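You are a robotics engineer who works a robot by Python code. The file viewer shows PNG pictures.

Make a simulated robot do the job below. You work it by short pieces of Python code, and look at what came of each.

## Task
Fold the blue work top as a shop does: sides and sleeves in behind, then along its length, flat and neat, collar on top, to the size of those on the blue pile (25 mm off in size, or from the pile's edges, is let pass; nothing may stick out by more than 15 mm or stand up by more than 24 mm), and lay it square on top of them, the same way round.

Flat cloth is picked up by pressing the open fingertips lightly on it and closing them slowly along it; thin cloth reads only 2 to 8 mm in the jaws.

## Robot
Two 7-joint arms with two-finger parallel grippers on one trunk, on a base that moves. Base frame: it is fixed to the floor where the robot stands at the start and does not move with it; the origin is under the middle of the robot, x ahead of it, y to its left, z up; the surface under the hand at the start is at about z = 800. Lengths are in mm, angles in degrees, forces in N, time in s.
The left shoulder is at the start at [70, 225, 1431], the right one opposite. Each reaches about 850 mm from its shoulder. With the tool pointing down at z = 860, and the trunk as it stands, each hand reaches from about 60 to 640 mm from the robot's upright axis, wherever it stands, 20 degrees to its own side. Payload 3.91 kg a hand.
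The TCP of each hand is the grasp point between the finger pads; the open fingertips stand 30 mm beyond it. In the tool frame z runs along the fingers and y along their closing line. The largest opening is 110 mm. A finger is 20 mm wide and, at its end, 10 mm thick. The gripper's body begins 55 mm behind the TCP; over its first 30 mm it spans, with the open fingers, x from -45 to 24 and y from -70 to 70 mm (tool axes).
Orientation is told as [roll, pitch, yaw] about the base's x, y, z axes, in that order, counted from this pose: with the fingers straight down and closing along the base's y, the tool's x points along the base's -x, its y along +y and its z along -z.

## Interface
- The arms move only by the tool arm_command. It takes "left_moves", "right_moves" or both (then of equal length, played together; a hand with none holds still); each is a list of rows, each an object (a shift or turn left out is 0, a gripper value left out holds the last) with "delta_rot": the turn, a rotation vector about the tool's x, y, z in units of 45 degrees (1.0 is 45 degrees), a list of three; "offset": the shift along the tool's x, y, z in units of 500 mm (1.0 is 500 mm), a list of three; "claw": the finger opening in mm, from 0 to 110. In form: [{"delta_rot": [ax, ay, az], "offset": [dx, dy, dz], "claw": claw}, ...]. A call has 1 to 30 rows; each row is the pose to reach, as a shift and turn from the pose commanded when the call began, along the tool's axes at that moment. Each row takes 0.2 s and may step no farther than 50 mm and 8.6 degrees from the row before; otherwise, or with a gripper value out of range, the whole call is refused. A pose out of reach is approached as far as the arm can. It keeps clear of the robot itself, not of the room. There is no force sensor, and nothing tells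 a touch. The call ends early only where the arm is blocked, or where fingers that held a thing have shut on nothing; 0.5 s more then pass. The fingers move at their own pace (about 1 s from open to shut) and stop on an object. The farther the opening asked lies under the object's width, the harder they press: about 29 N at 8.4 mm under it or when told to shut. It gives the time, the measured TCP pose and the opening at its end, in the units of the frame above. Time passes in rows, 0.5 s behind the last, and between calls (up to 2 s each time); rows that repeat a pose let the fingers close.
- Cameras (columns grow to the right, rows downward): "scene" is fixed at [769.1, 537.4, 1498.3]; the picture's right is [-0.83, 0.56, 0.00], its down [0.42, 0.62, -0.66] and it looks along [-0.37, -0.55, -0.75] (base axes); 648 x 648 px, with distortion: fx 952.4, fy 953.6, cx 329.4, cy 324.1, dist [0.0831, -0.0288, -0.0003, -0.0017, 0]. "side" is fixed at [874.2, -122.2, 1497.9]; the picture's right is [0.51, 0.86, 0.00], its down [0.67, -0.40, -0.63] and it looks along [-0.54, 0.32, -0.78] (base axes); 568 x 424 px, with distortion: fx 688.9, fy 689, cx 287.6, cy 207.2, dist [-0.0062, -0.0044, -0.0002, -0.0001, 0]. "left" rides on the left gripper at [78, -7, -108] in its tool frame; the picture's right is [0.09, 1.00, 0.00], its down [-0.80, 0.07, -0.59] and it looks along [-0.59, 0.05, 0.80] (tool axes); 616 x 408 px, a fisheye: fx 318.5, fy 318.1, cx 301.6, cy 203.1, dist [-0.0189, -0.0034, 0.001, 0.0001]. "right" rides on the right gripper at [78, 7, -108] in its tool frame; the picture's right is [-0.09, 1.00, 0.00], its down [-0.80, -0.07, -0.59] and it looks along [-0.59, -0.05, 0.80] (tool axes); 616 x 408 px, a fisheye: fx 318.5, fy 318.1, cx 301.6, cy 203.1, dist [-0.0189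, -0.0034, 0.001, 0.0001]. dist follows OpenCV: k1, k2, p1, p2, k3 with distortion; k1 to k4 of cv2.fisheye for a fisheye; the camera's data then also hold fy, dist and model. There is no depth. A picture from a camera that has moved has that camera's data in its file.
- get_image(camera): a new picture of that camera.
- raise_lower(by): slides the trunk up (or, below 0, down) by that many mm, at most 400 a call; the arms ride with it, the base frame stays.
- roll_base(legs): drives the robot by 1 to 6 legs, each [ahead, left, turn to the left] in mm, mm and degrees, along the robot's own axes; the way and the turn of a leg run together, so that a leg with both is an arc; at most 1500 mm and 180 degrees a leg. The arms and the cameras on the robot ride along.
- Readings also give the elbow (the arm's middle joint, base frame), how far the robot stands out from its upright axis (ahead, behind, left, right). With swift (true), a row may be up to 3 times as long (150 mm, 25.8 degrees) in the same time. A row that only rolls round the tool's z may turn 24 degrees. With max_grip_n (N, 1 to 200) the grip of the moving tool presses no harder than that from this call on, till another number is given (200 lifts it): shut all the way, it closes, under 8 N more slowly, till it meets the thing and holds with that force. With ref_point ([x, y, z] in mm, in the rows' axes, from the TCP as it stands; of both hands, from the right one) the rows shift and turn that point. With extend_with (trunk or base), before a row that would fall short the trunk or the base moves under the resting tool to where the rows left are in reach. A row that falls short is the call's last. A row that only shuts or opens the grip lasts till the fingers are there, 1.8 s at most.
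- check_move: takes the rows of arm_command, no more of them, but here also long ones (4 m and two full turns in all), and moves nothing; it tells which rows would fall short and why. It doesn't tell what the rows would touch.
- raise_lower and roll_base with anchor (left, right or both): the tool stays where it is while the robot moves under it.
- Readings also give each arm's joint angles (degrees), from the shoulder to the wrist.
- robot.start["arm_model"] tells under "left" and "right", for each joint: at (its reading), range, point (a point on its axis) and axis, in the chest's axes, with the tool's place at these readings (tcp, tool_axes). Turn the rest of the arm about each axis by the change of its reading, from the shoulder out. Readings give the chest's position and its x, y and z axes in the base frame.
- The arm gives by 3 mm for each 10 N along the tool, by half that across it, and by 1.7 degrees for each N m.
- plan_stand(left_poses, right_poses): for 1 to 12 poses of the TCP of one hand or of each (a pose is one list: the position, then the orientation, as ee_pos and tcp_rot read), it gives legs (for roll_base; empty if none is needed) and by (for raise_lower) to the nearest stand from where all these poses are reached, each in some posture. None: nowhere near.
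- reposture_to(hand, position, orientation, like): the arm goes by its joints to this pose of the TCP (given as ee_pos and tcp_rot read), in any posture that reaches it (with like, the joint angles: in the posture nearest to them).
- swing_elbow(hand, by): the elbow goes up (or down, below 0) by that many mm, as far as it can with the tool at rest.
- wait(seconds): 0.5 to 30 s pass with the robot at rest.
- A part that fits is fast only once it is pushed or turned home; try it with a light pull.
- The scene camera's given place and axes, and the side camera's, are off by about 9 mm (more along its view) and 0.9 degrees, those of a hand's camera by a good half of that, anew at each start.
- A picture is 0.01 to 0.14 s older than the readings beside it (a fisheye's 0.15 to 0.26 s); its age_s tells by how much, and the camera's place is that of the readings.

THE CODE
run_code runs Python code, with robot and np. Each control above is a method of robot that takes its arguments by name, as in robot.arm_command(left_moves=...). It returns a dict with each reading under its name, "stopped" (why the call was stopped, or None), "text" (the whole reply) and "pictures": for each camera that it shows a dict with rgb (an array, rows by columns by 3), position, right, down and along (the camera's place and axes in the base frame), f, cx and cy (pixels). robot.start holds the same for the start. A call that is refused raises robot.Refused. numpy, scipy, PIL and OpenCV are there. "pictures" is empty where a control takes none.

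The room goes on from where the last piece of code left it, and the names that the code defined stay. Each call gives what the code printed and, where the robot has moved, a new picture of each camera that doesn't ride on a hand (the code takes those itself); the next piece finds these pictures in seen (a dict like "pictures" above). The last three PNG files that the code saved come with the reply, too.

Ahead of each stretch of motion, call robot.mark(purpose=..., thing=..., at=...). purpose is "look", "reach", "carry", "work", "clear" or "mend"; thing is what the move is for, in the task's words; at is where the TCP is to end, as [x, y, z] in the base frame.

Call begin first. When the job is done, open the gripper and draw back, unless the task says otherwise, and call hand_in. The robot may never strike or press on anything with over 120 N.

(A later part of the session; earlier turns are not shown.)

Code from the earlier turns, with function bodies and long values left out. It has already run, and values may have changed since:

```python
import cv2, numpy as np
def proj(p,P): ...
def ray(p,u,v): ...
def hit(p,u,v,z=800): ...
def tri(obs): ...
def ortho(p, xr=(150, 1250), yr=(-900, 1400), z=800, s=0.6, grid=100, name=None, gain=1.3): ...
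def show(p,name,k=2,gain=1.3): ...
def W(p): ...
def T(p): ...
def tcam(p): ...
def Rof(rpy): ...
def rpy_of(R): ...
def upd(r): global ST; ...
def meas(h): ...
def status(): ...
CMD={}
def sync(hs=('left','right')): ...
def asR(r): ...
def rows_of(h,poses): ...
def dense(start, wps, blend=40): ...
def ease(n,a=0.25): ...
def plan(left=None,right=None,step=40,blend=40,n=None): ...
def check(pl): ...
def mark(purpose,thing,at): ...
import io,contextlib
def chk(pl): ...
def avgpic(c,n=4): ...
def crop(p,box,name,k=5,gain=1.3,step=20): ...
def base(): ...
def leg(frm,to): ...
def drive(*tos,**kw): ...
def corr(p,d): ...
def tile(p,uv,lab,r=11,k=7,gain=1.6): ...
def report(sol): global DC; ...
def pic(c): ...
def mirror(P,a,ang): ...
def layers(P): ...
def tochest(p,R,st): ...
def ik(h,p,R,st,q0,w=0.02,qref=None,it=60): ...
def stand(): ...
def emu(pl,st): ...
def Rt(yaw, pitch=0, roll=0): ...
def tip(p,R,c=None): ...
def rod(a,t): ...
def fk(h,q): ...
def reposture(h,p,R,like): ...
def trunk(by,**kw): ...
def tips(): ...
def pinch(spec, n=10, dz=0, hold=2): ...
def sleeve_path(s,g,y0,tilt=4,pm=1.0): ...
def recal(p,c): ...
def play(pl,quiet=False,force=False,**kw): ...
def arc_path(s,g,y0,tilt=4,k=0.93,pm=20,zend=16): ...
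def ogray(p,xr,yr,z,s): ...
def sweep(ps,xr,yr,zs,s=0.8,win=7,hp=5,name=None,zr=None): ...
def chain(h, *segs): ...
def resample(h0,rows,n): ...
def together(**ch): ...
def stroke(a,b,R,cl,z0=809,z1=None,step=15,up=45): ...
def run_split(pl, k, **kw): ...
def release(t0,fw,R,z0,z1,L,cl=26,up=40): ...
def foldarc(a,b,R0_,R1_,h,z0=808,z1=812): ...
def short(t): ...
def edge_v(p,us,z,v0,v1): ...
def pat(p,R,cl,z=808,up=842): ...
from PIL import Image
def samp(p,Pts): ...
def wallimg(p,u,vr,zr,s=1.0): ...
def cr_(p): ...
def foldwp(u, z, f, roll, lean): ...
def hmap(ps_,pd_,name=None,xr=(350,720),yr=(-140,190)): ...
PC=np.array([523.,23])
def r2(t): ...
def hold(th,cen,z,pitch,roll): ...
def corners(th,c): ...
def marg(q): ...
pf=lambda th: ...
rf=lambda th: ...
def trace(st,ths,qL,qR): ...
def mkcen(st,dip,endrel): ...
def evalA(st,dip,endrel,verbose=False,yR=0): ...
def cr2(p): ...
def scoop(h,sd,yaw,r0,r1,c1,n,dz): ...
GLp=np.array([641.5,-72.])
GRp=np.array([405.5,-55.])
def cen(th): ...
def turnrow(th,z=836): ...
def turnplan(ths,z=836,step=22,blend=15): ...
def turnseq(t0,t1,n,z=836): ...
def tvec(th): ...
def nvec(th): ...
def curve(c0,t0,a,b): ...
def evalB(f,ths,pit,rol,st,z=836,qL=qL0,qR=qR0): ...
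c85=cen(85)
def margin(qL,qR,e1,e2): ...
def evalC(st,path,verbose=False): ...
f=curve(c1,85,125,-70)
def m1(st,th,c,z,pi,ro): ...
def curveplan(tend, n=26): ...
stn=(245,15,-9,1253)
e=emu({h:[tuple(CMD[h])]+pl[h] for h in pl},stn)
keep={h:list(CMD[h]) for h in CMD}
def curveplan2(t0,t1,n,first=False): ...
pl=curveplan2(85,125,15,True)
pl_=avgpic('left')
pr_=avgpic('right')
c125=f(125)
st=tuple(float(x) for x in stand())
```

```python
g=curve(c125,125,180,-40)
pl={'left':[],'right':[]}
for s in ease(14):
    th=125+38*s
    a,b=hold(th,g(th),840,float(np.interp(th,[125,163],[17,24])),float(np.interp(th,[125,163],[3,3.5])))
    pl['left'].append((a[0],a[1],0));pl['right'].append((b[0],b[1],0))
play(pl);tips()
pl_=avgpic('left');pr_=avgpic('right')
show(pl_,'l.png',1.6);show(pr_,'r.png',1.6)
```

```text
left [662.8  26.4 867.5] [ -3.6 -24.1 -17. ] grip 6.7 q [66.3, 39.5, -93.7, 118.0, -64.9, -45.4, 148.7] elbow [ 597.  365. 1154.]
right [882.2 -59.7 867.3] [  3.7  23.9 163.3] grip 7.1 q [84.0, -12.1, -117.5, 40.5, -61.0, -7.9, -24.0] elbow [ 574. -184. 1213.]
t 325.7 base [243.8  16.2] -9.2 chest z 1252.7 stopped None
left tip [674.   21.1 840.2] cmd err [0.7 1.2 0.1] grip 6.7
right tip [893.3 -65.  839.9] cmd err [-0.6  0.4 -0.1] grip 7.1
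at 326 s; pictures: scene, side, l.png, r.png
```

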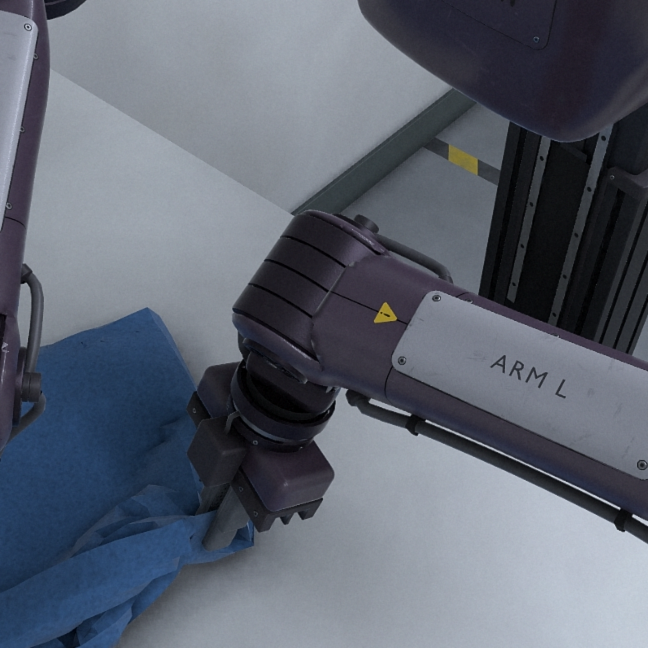

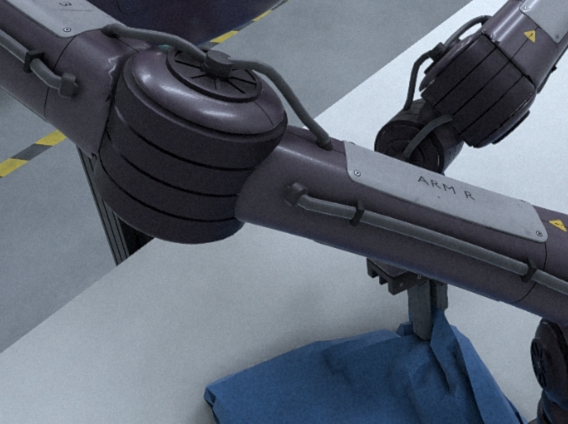

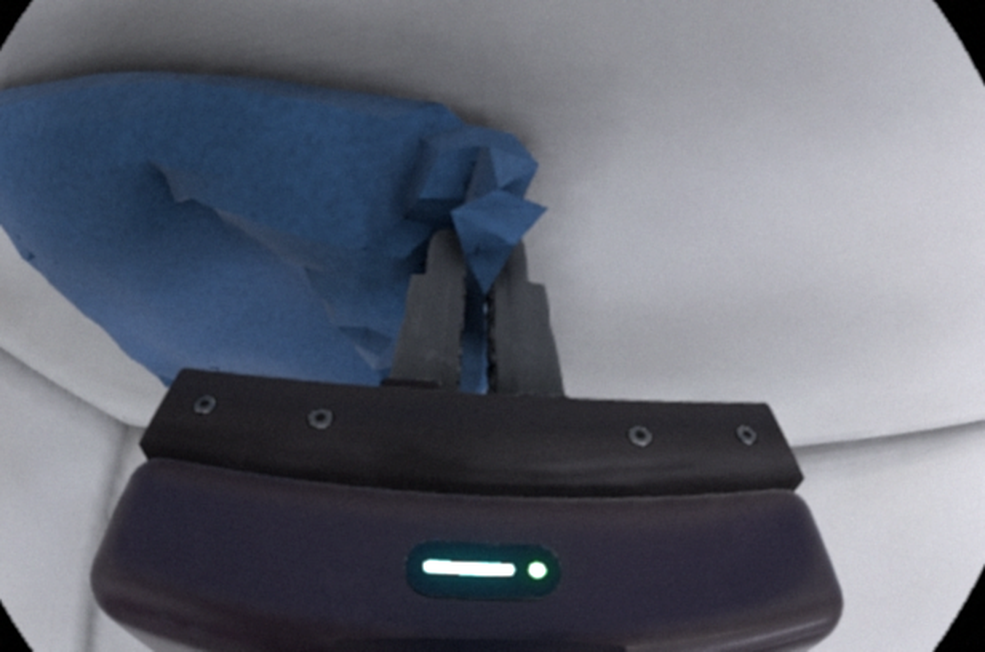

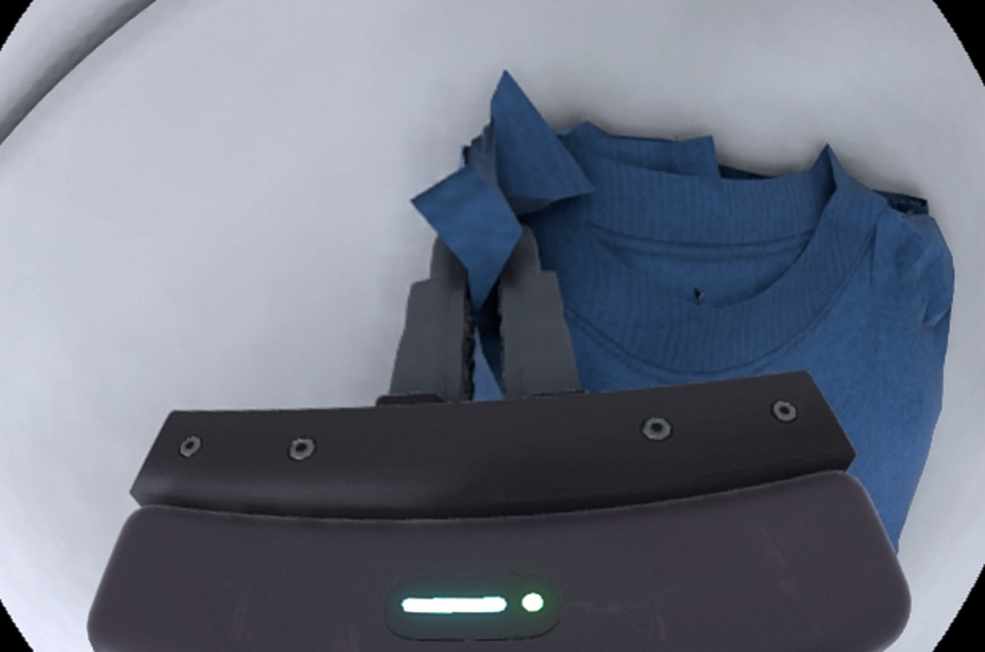

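```python
qLe=np.array([66.3,39.5,-93.7,118.0,-64.9,-45.4,148.7]);qRe=np.array([84.0,-12.1,-117.5,40.5,-61.0,-7.9,-24.0])
def trial(off,hd,z,pi,ro=3.5,th=180):
    stn=(0,0,hd,stand()[3])
    a,b=hold(th,off,z,pi,ro)
    m,qL,qR=m1(stn,th,off,z,pi,ro)
    e=emu({'left':[(a[0],a[1],0)],'right':[(b[0],b[1],0)]},stn)
    print(off,hd,z,pi,round(float(m)),np.round(qL).astype(int),np.round(qR).astype(int),chk(e)[:160].replace('\n',' '))
for off,hd in [((653,-136),17),((653,-176),12),((653,-176),17),((640,-176),14),((640,-200),12),((640,-20),17),((620,-40),17),((610,-50),15)]:
    for z,pi in((840,24),(895,24)):
        trial(off,hd,z,pi)
```

```text
(653, -136) 17 840 24 11 [ 69 -12 -92  62 -62 -36 136] [  87   20 -123   46  -50    0  -38] every row is in reach
(653, -136) 17 895 24 11 [ 74 -12 -88  66 -71 -34 142] [  93   23 -121   52  -55   -1  -38] every row is in reach
(653, -176) 12 840 24 10 [ 69 -13 -92  60 -64 -37 141] [  86   16 -123   41  -48    3  -42] every row is in reach
(653, -176) 12 895 24 10 [ 74 -13 -88  64 -72 -35 147] [  92   19 -121   48  -54    2  -42] every row is in reach
(653, -176) 17 840 24 3 [ 69 -20 -93  54 -62 -35 136] [  88   26 -124   51  -48   -1  -39] every row is in reach
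(653, -176) 17 895 24 3 [ 74 -20 -88  58 -70 -34 142] [  94   29 -122   57  -54   -1  -40] every row is in reach
(640, -176) 14 840 24 8 [ 68 -15 -92  61 -64 -38 141] [  88   22 -123   51  -48   -2  -39] every row is in reach
(640, -176) 14 895 24 8 [ 74 -15 -88  65 -73 -36 147] [  94   25 -121   57  -54   -2  -39] every row is in reach
(640, -200) 12 840 24 6 [ 68 -17 -92  58 -64 -38 142] [  88   22 -124   50  -47   -1  -41] every row is in reach
(640, -200) 12 895 24 6 [ 74 -17 -88  62 -73 -36 149] [  94   25 -122   56  -53   -1  -41] every row is in reach
(640, -20) 17 840 24 -2 [ 70   9 -91  82 -62 -35 134] [  80   -4 -124   18  -55    6  -38] every row is in reach
(640, -20) 17 895 24 12 [ 74  10 -87  86 -71 -33 140] [  88    2 -120   32  -60    3  -35] every row is in reach
(620, -40) 17 840 24 20 [ 69   8 -92  85 -64 -38 139] [  85    8 -120   42  -55   -3  -31] every row is in reach
(620, -40) 17 895 24 11 [ 74   8 -87  89 -73 -35 145] [  92   11 -118   49  -60   -3  -30] every row is in reach
(610, -50) 15 840 24 19 [ 68   9 -92  88 -65 -39 142] [  86    8 -120   45  -55   -4  -31] every row is in reach
(610, -50) 15 895 24 9 [ 73   9 -87  92 -75 -36 149] [  92   11 -118   51  -60   -4  -30] every row is in reach
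at 326 s; pictures: scene, side
```

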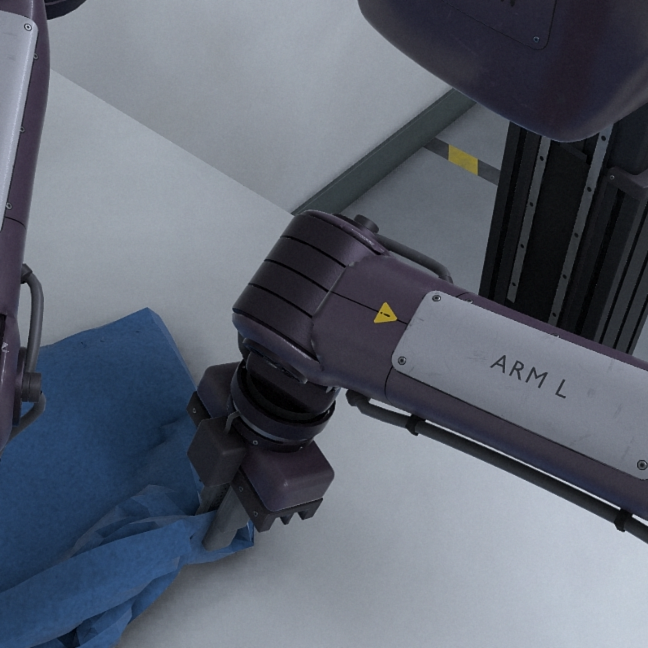

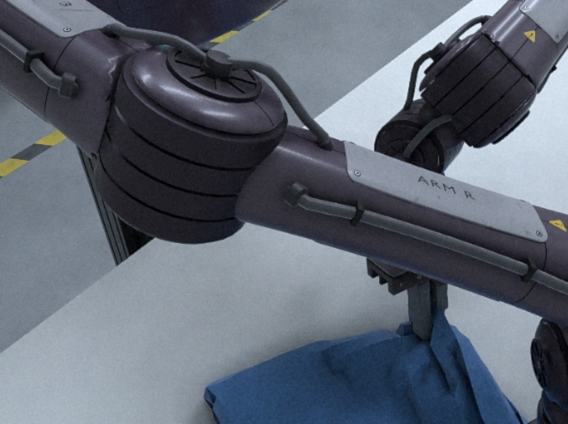

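```python
def pcen():
    l=meas('left');r=meas('right');tl=l[0]+30*l[1][:,2];tr=r[0]+30*r[1][:,2]
    d=(tl-tr)[:2];d0=GLp-GRp
    th=(np.degrees(np.arctan2(d[1],d[0])-np.arctan2(d0[1],d0[0])))%360
    c=(tl[:2]+tr[:2])/2-r2(th)@((GLp+GRp)/2-PC)
    return th,c,np.linalg.norm(d),tl[2],tr[2]
th,c,_,_,_=pcen();s0=stand();print(pcen(),s0)
rel=r2(-s0[2])@(c-np.array(s0[:2]));h1=s0[2]+180-th
b1=np.array([772,62])-r2(h1)@rel;b2=np.array([720,434])-r2(h1)@rel
print(rel,h1,b1,b2)
mark('carry','folded blue work top (to the blue pile)',(602,506,868))
drive((b1[0],b1[1],h1),(b2[0],b2[1],h1))
tips();print(pcen())
pl_=avgpic('left');pr_=avgpic('right')
show(pl_,'l.png',1.6);show(pr_,'r.png',1.6)
```

```text
(np.float64(162.68975495101796), array([ 758.36472259, -104.69869142]), np.float64(235.5957927230907), np.float64(840.1690127749578), np.float64(839.9295509701384)) [np.float64(243.78770247022987), np.float64(16.15351739673662), np.float64(-9.2), 1252.7]
[527.27963242 -37.0264129 ] 8.110245048982051 [244.77036084  24.2684005 ] [192.77036084 396.2684005 ]
left [587.9 528.9 867.8] [ -3.4 -24.1   0.4] grip 6.7 q [66.3, 39.2, -93.7, 117.8, -65.1, -45.5, 148.9] elbow [ 424.  834. 1153.]
right [823.8 513.  868.2] [   3.5   23.9 -179.4] grip 7.1 q [84.1, -11.9, -117.5, 40.6, -61.0, -7.9, -24.1] elbow [ 566.  304. 1214.]
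t 329.5 base [188.3 396.2] 8.2 chest z 1252.7 stopped None
left tip [600.2 527.2 840.5] cmd err [0. 0. 0.] grip 6.7
right tip [836.  511.3 840.8] cmd err [0. 0. 0.] grip 7.1
(np.float64(180.2597100640718), array([718.9598323 , 432.71031778]), np.float64(236.3687504421175), np.float64(840.4631770398786), np.float64(840.8235393805757))
at 331 s; pictures: scene, side, l.png, r.png
```

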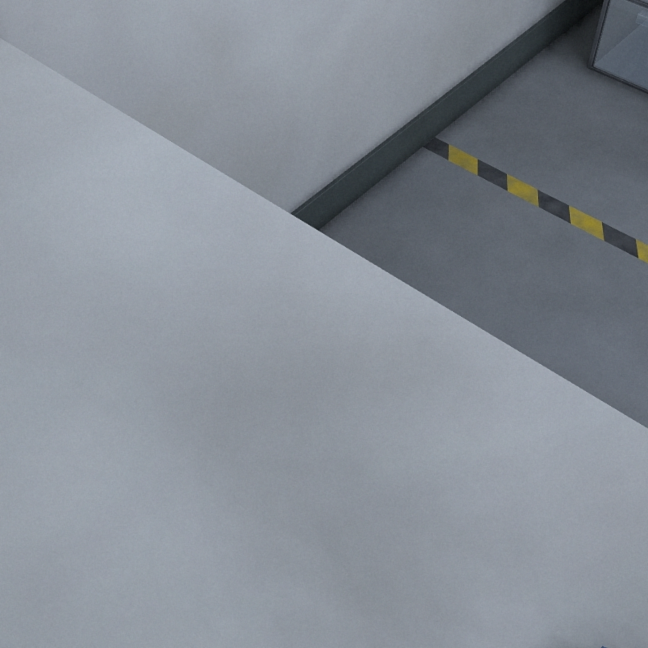

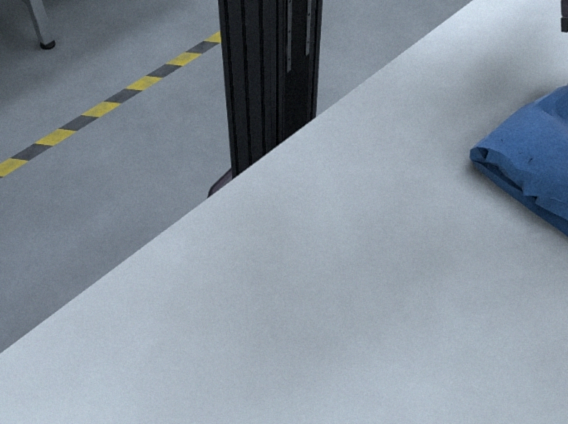

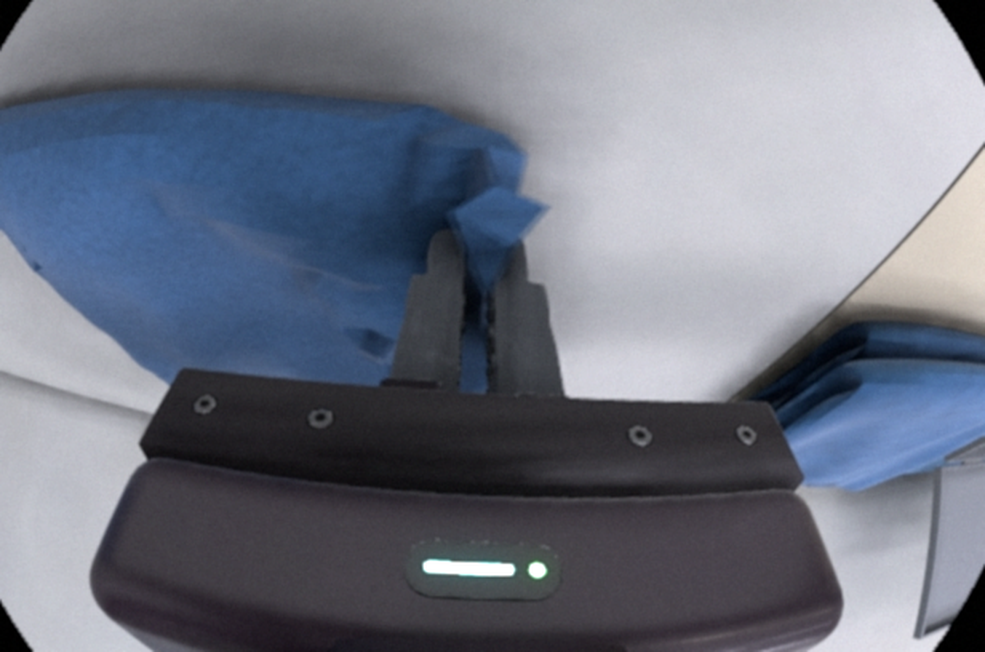

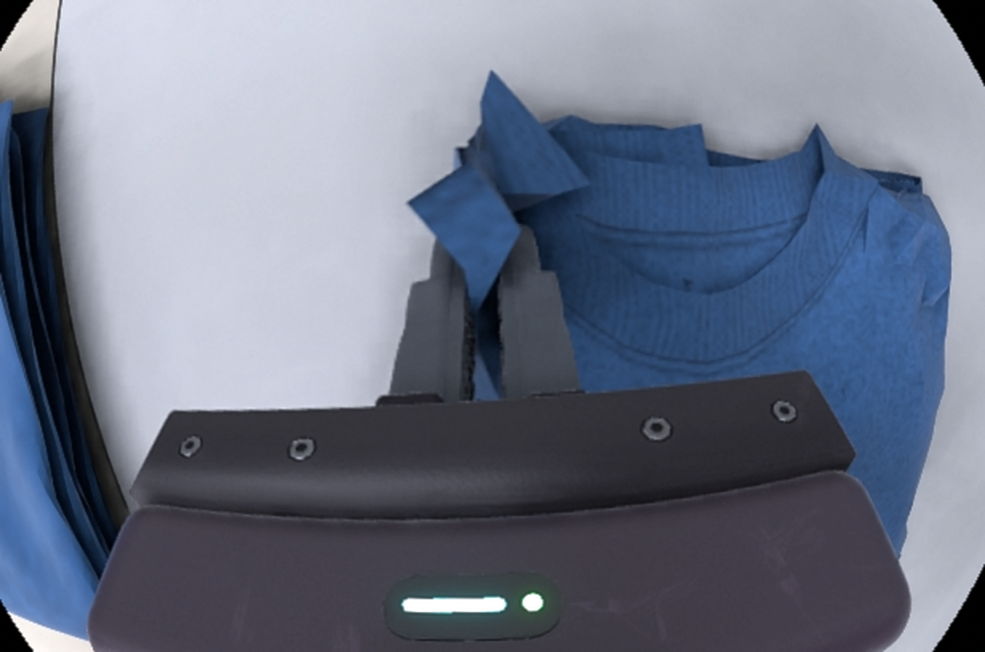

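```python
pl_=avgpic('left');pr_=avgpic('right');pd_=avgpic('side')
PL0,PR0,PD0=pl_,pr_,pd_
ims=[ortho(p,(500,1000),(220,860),z=820,s=0.85,grid=50,gain=1.4) for p in (pd_,pl_,pr_)]
Image.fromarray(np.vstack([np.hstack(ims[1:]),np.hstack([ims[0],ims[0]*0])])).save('o.png')
crop(pd_,(440,60,568,260),'c.png',5,1.6)
```

```text
at 331 s; pictures: o.png, c.png
```

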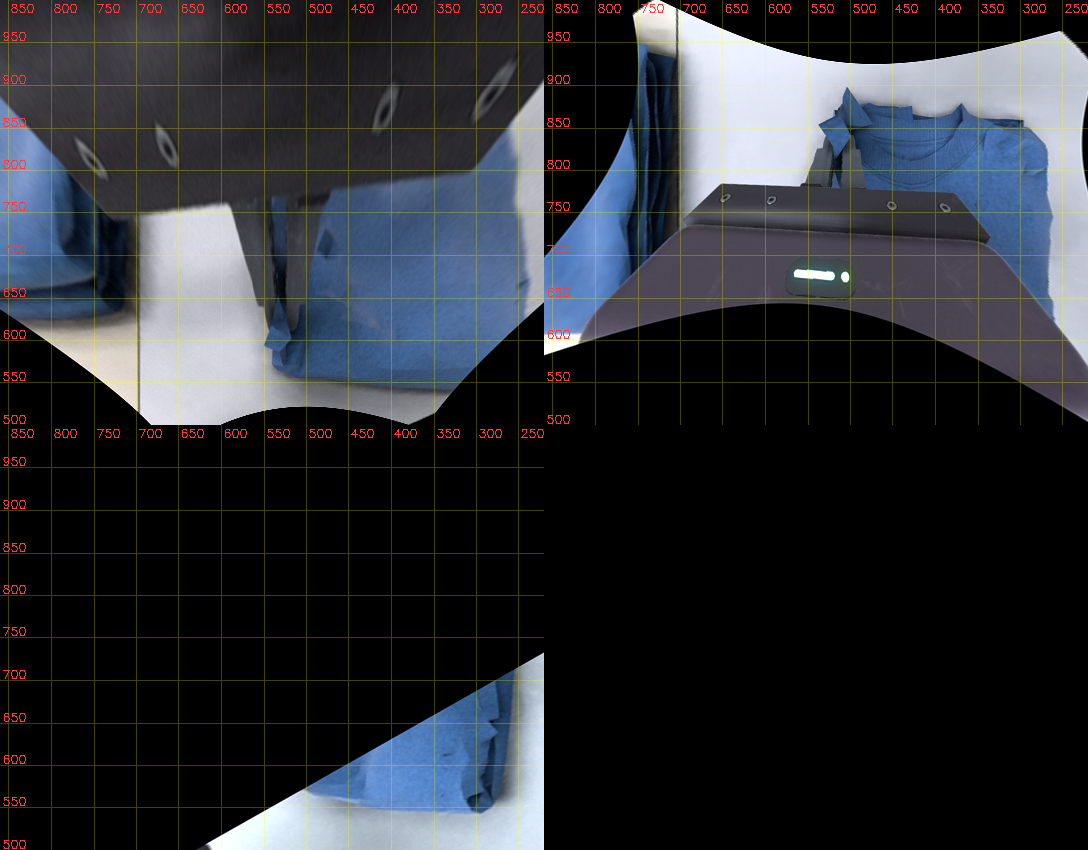

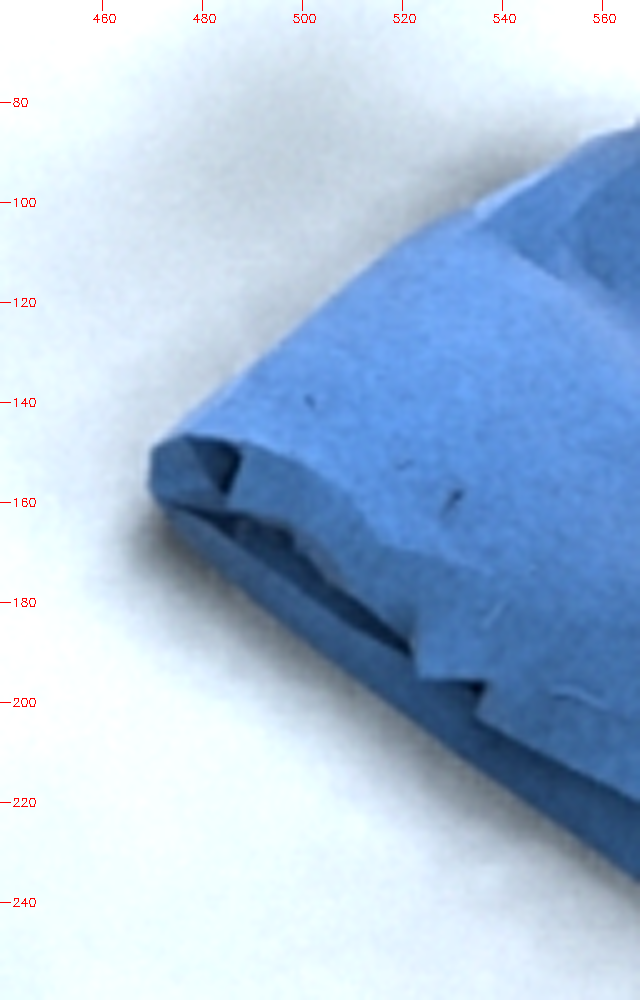

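```python
drive((75,602,15.5),anchor='both')
tips();print(pcen())
pl_=avgpic('left');pr_=avgpic('right')
show(pl_,'l.png',1.6);show(pr_,'r.png',1.6)
```

```text
left [588.  533.8 867.3] [ -3.5 -23.9   0.7] grip 6.7 q [68.4, -15.2, -91.6, 60.9, -64.0, -38.2, 139.8] elbow [ 363.  818. 1148.]
right [823.4 519.1 867.9] [   3.7   23.9 -179. ] grip 7.1 q [88.9, 24.2, -123.0, 53.4, -48.8, -2.7, -38.5] elbow [ 505.  380. 1237.]
t 336.4 base [ 76.3 603.5] 15.6 chest z 1253.6 stopped None
left tip [600.1 532.1 839.9] cmd err [0. 0. 0.] grip 6.7
right tip [835.6 517.4 840.5] cmd err [0. 0. 0.] grip 7.1
(np.float64(180.52983072142356), array([719.15553681, 438.24449777]), np.float64(235.87965524915526), np.float64(839.9235393805756), np.float64(840.5295509701384))
at 337 s; pictures: scene, side, l.png, r.png
```

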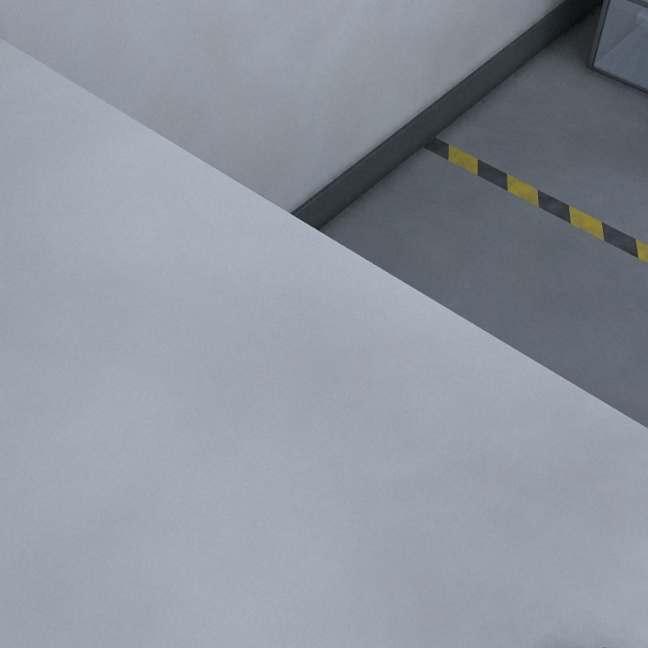

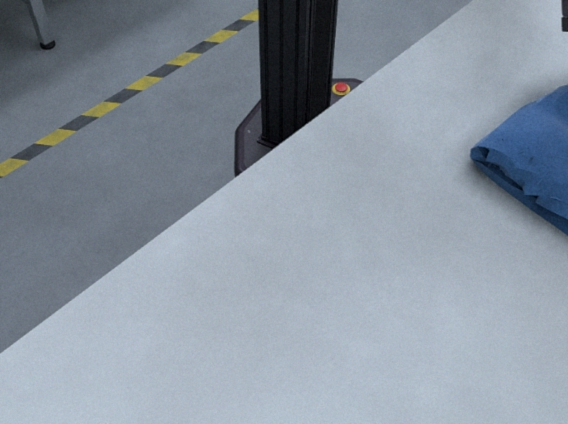

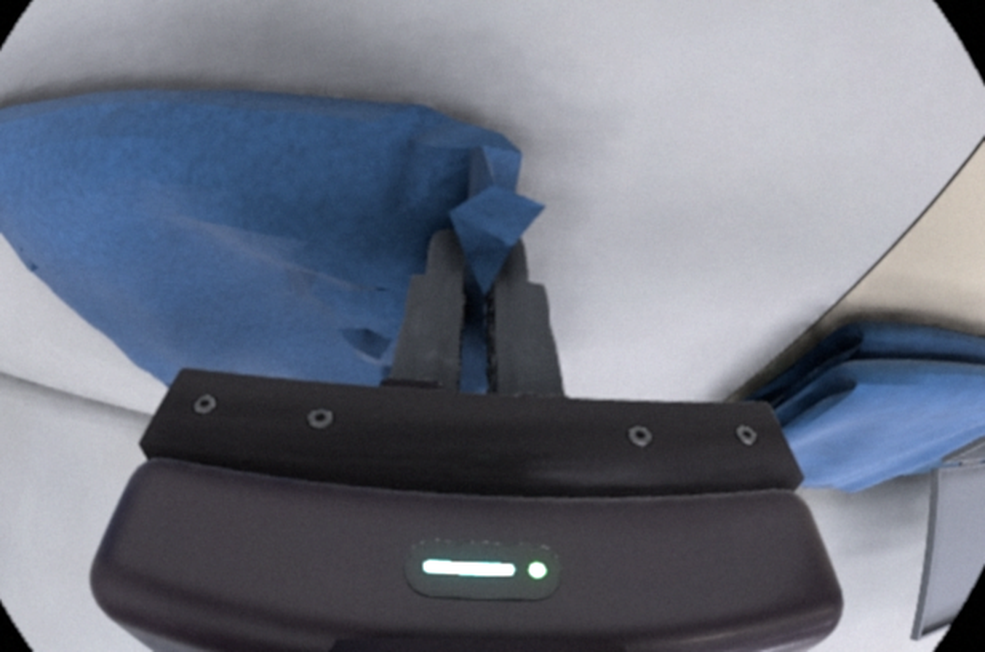

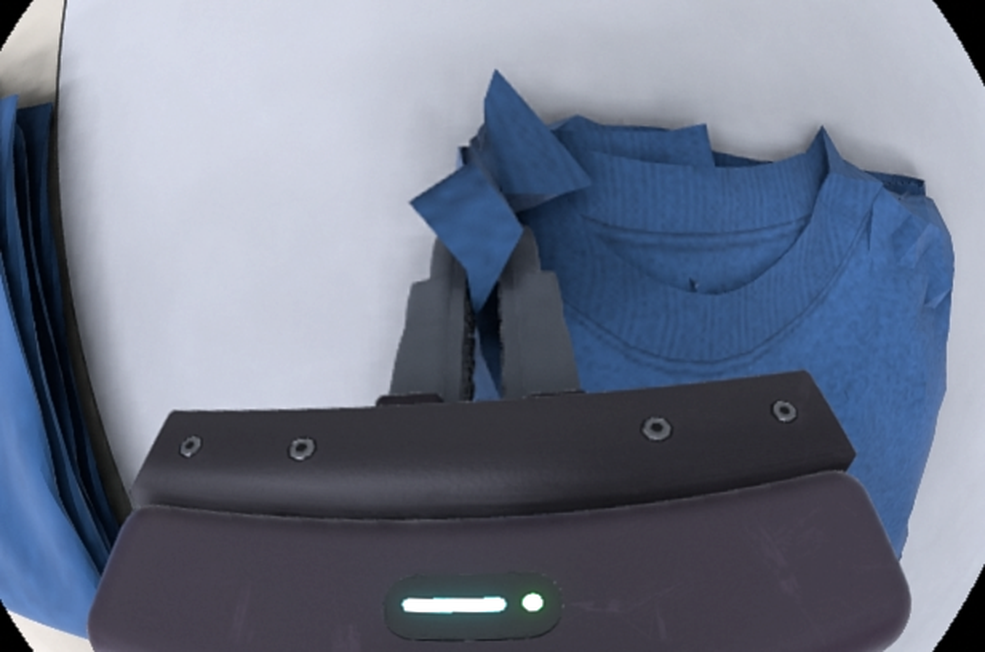

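```python
L=CMD['left'];Rr=CMD['right']
pl=plan(left=[(L[0]+np.array([0,4,68]),L[1],0)],right=[(Rr[0]+np.array([3,4,68]),Rr[1],0)],step=16)
mark('carry','folded blue work top (to the blue pile)',(677,975,900))
play(pl,quiet=True)
PL1=avgpic('left');PR1=avgpic('right')
drive((76,760,15.3))
tips();print(pcen())
pl_=avgpic('left');pr_=avgpic('right');PL2,PR2=pl_,pr_
show(pl_,'l.png',1.6);show(pr_,'r.png',1.6)
```

```text
left [585.8 693.8 935.8] [ -3.5 -23.9   0.4] grip 6.6 q [73.0, -14.1, -83.7, 66.6, -76.0, -38.9, 146.0] elbow [ 372.  981. 1172.]
right [823.8 678.9 936.3] [   3.7   23.8 -179.3] grip 7.1 q [96.3, 26.3, -120.6, 58.5, -56.0, -2.0, -38.2] elbow [ 500.  523. 1274.]
t 341.1 base [ 76.3 759.7] 15.3 chest z 1253.6 stopped None
left tip [598.  692.1 908.4] cmd err [0. 0. 0.] grip 6.6
right tip [835.9 677.1 908.9] cmd err [0. 0. 0.] grip 7.1
(np.float64(180.52789142850207), array([718.23210182, 598.10969526]), np.float64(238.3812950467885), np.float64(908.4235393805756), np.float64(908.908423720906))
at 341 s; pictures: scene, side, l.png, r.png
```

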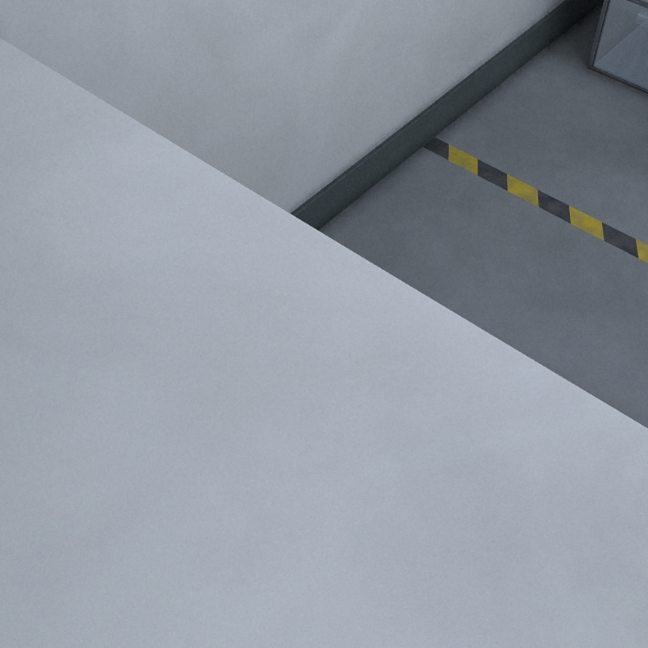

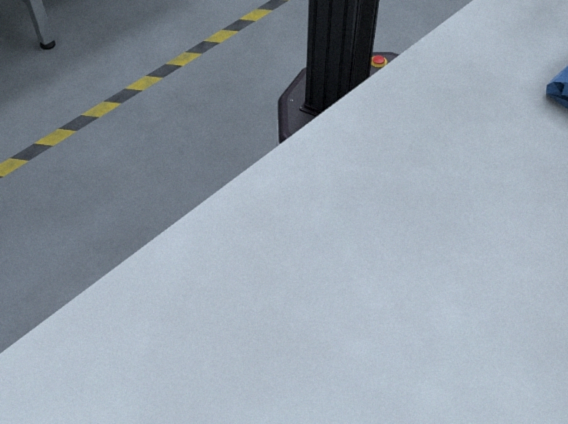

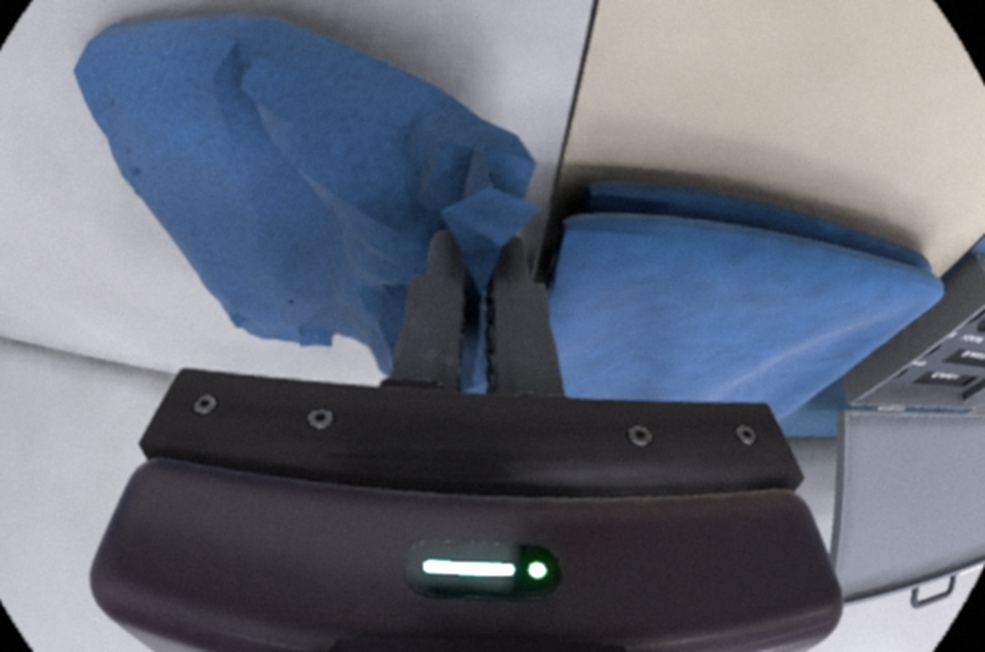

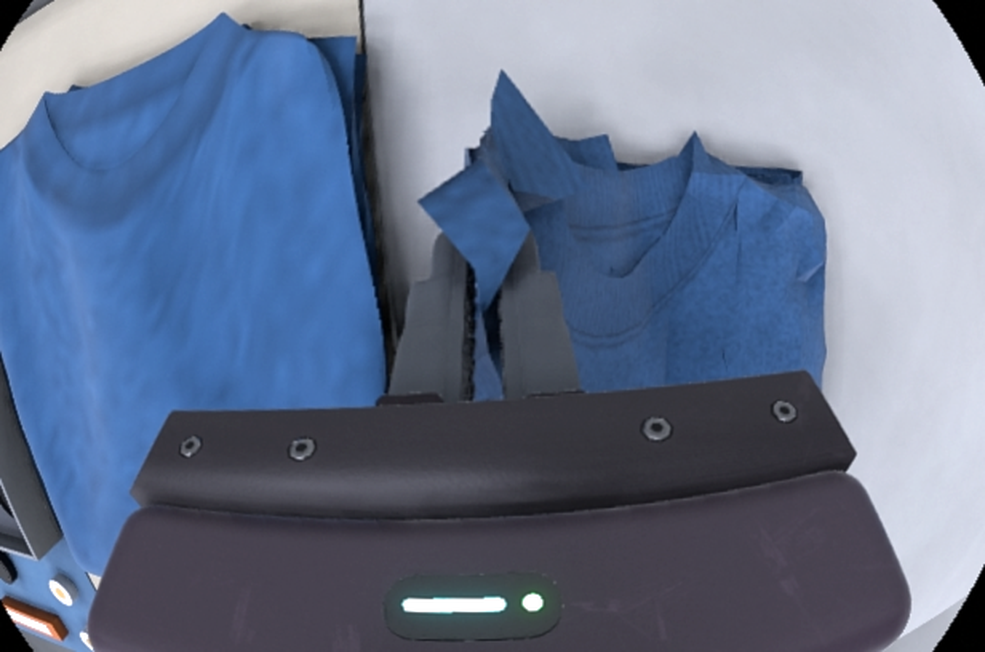

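```python
show(PL1,'l.png',1.6);show(PR1,'r.png',1.6)
ims=[ortho(p,(560,1020),(660,1140),z=830,s=1.1,grid=50,gain=1.3) for p in (PL2,PR2,PL1,PR1)]
Image.fromarray(np.vstack([np.hstack(ims[:2]),np.hstack(ims[2:])])).save('o.png')
```

```text
at 341 s; pictures: l.png, r.png, o.png
```

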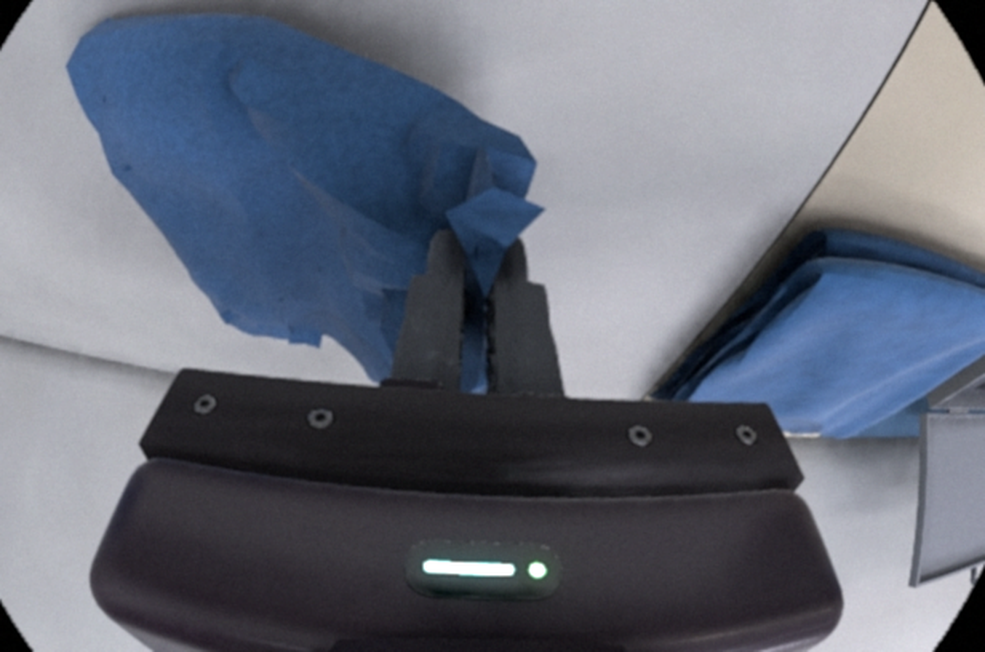

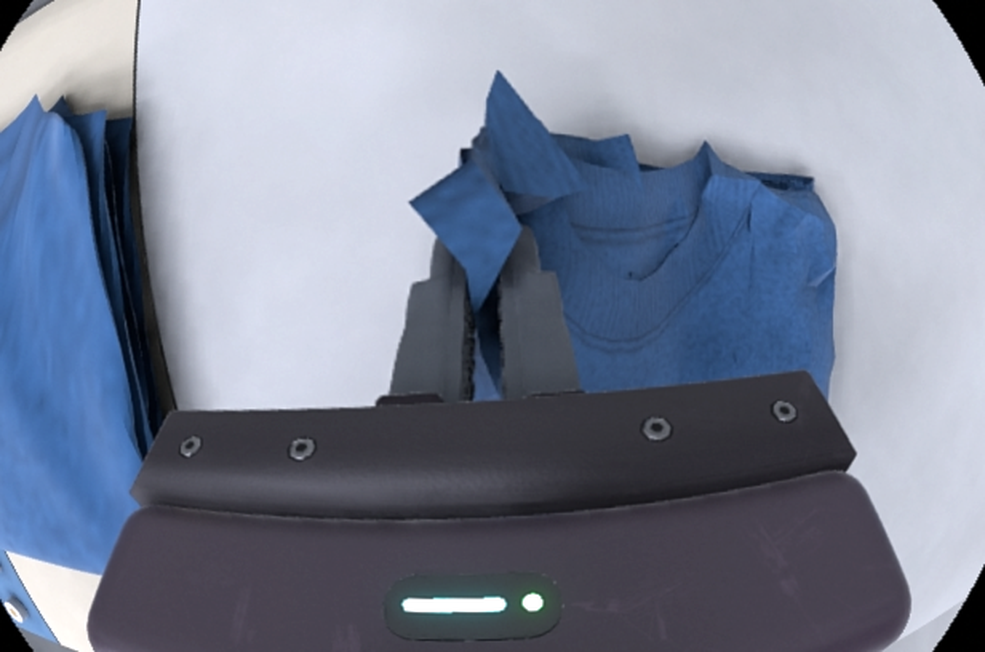

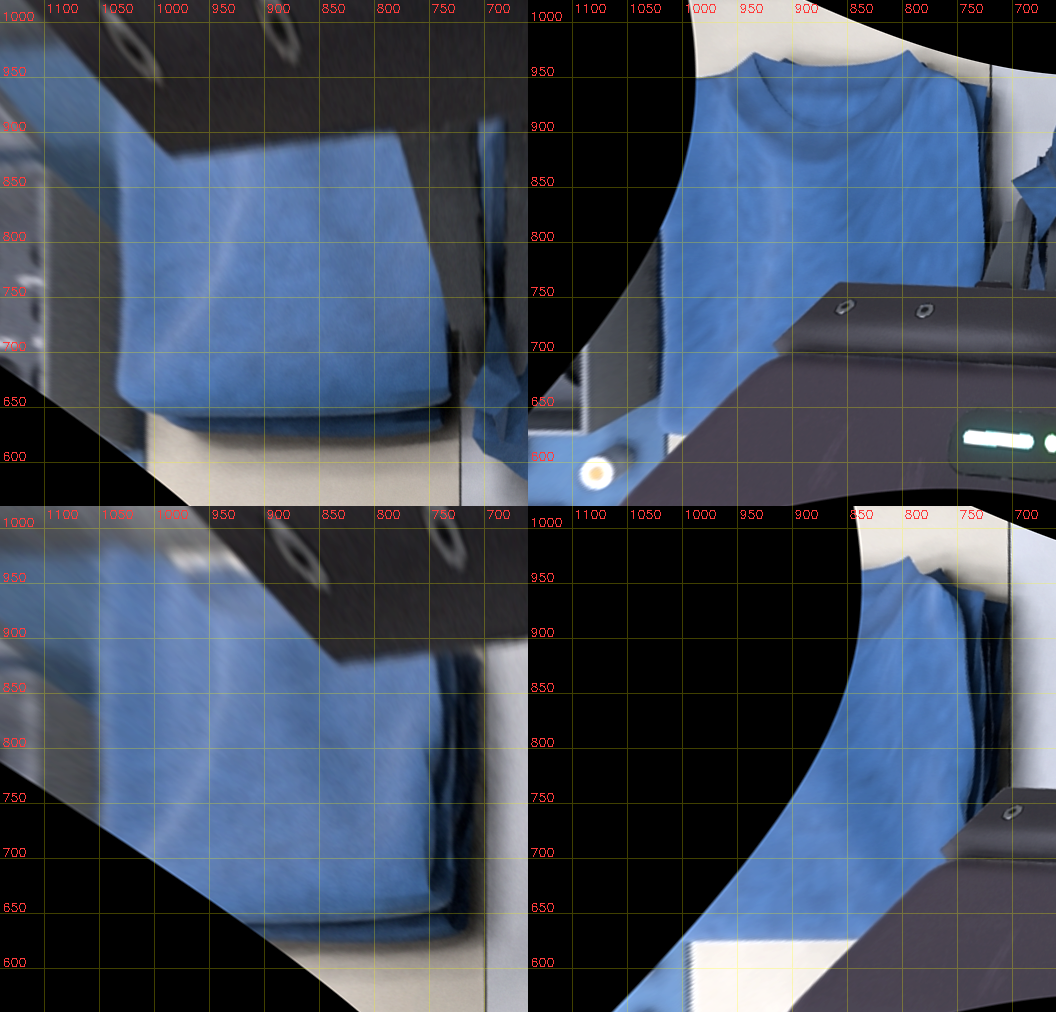

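```python
with contextlib.redirect_stdout(io.StringIO()):
    Z,Q=sweep([PL1,PL2],(620,900),(700,1040),np.arange(798,880,1.0),s=1.2,win=16,hp=9,name='z1.png')
    Z2,Q2=sweep([PR1,PR2],(620,990),(700,1040),np.arange(798,880,1.0),s=1.2,win=16,hp=9,name='z2.png')
a=np.array(Image.open('z1.png'));b=np.array(Image.open('z2.png'))
Hh=max(a.shape[0],b.shape[0]);pad=lambda x:np.pad(x,((Hh-x.shape[0],0),(0,0),(0,0)))
Image.fromarray(np.hstack([pad(a),pad(b)])).save('z.png')
for p in (PL1,PL2,PR1,PR2): print(np.round(p['position'],1))
print('neck tip R',tri([(PR2,223/1.6,12/1.6),(PR1,37/1.6,95/1.6)]))
print('hem corner top',tri([(PR2,356/1.6,37/1.6),(PR1,106/1.6,111/1.6)]))
print('hem corner low',tri([(PR2,361/1.6,54/1.6),(PR1,131/1.6,118/1.6)]))
print('fold corner top',tri([(PL2,567/1.6,217/1.6),(PL1,810/1.6,260/1.6)]))
print('fold corner low',tri([(PL2,590/1.6,186/1.6),(PL1,812/1.6,232/1.6)]))
```

```text
[ 468.4  539.4 1006. ]
[ 466.2  693.2 1006.2]
[ 849.1  526.1 1064.6]
[ 847.4  677.3 1064.4]
neck tip R (array([975.31370585, 795.42474051, 827.29174072]), [array([0.1, 0.7]), array([-0.2, -0.6])])
hem corner top (array([939.59090099, 722.29313079, 832.99505515]), [array([0. , 0.2]), array([-0. , -0.1])])
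hem corner low (array([940.65841703, 726.07411529, 802.57645527]), [array([0.1, 0.5]), array([-0.1, -0.4])])
fold corner top (array([660.18932923, 732.35966986, 829.04597479]), [array([-0.1,  0.7]), array([ 0.1, -0.6])])
fold corner low (array([663.36557165, 746.55146332, 800.75272921]), [array([-0.2,  1.2]), array([ 0.2, -1. ])])
at 341 s; pictures: z1.png, z2.png, z.png
```

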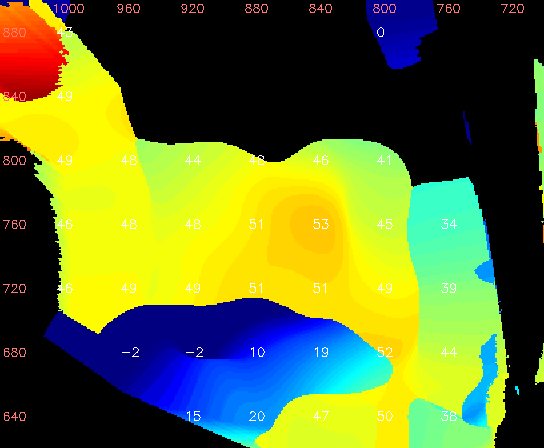

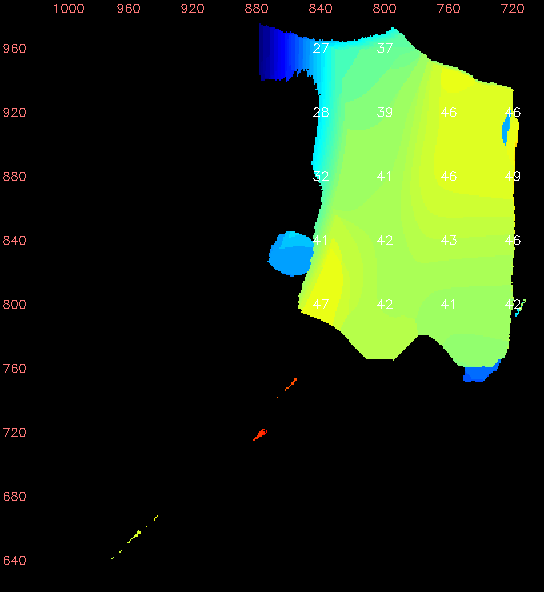

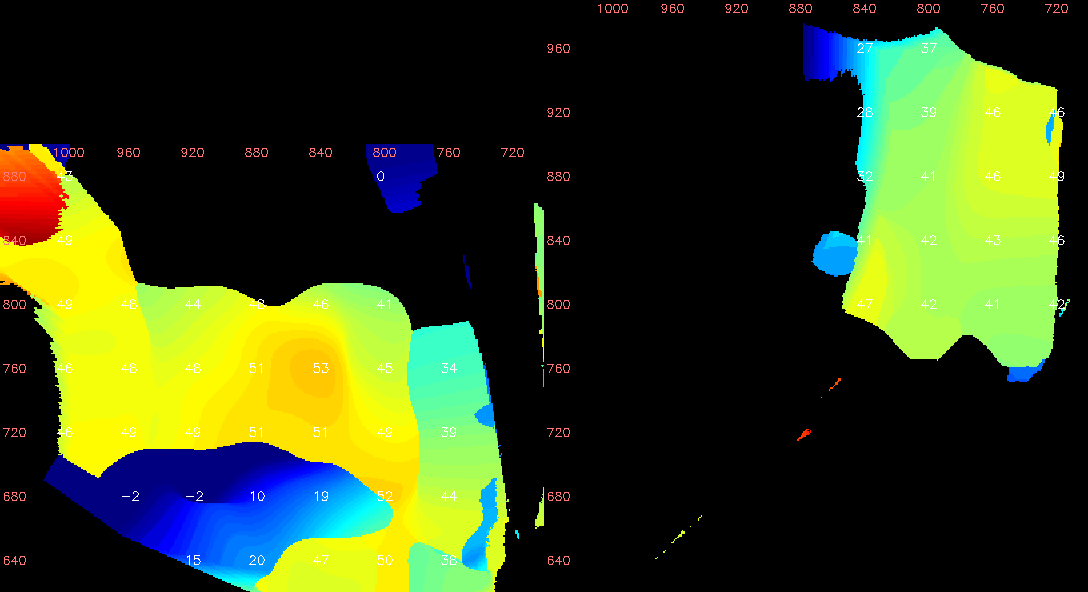

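```python
L=CMD['left'];Rr=CMD['right']
pl=plan(left=[(L[0]+np.array([12,14,26]),L[1],0)],right=[(Rr[0]+np.array([12,14,26]),Rr[1],0)],step=14)
print(chk(pl))
play(pl,quiet=True)
drive((88,812,15.0),(125,872,14.9))
tips();print(pcen())
pl_=avgpic('left');pr_=avgpic('right');PL3,PR3=pl_,pr_
show(pl_,'l.png',1.6);show(pr_,'r.png',1.6)
```

```text
every row is in reach
left [645.9 816.8 961.8] [ -3.5 -23.9  -0.1] grip 6.6 q [75.4, -12.7, -80.7, 67.0, -79.1, -37.5, 145.7] elbow [ 425. 1100. 1184.]
right [883.8 800.3 962.1] [   3.7   23.9 -179.7] grip 7.0 q [97.8, 23.0, -119.9, 53.9, -58.7, 0.7, -39.4] elbow [ 548.  651. 1282.]
t 345.0 base [124.2 870.4] 15.2 chest z 1253.6 stopped None
left tip [658.  814.9 934.4] cmd err [0. 0. 0.] grip 6.6
right tip [895.9 798.5 934.7] cmd err [0. 0. 0.] grip 7.0
(np.float64(180.16626714417296), array([777.71326512, 720.18768686]), np.float64(238.43268693820377), np.float64(934.4235393805756), np.float64(934.7295509701385))
at 346 s; pictures: scene, side, l.png, r.png
```

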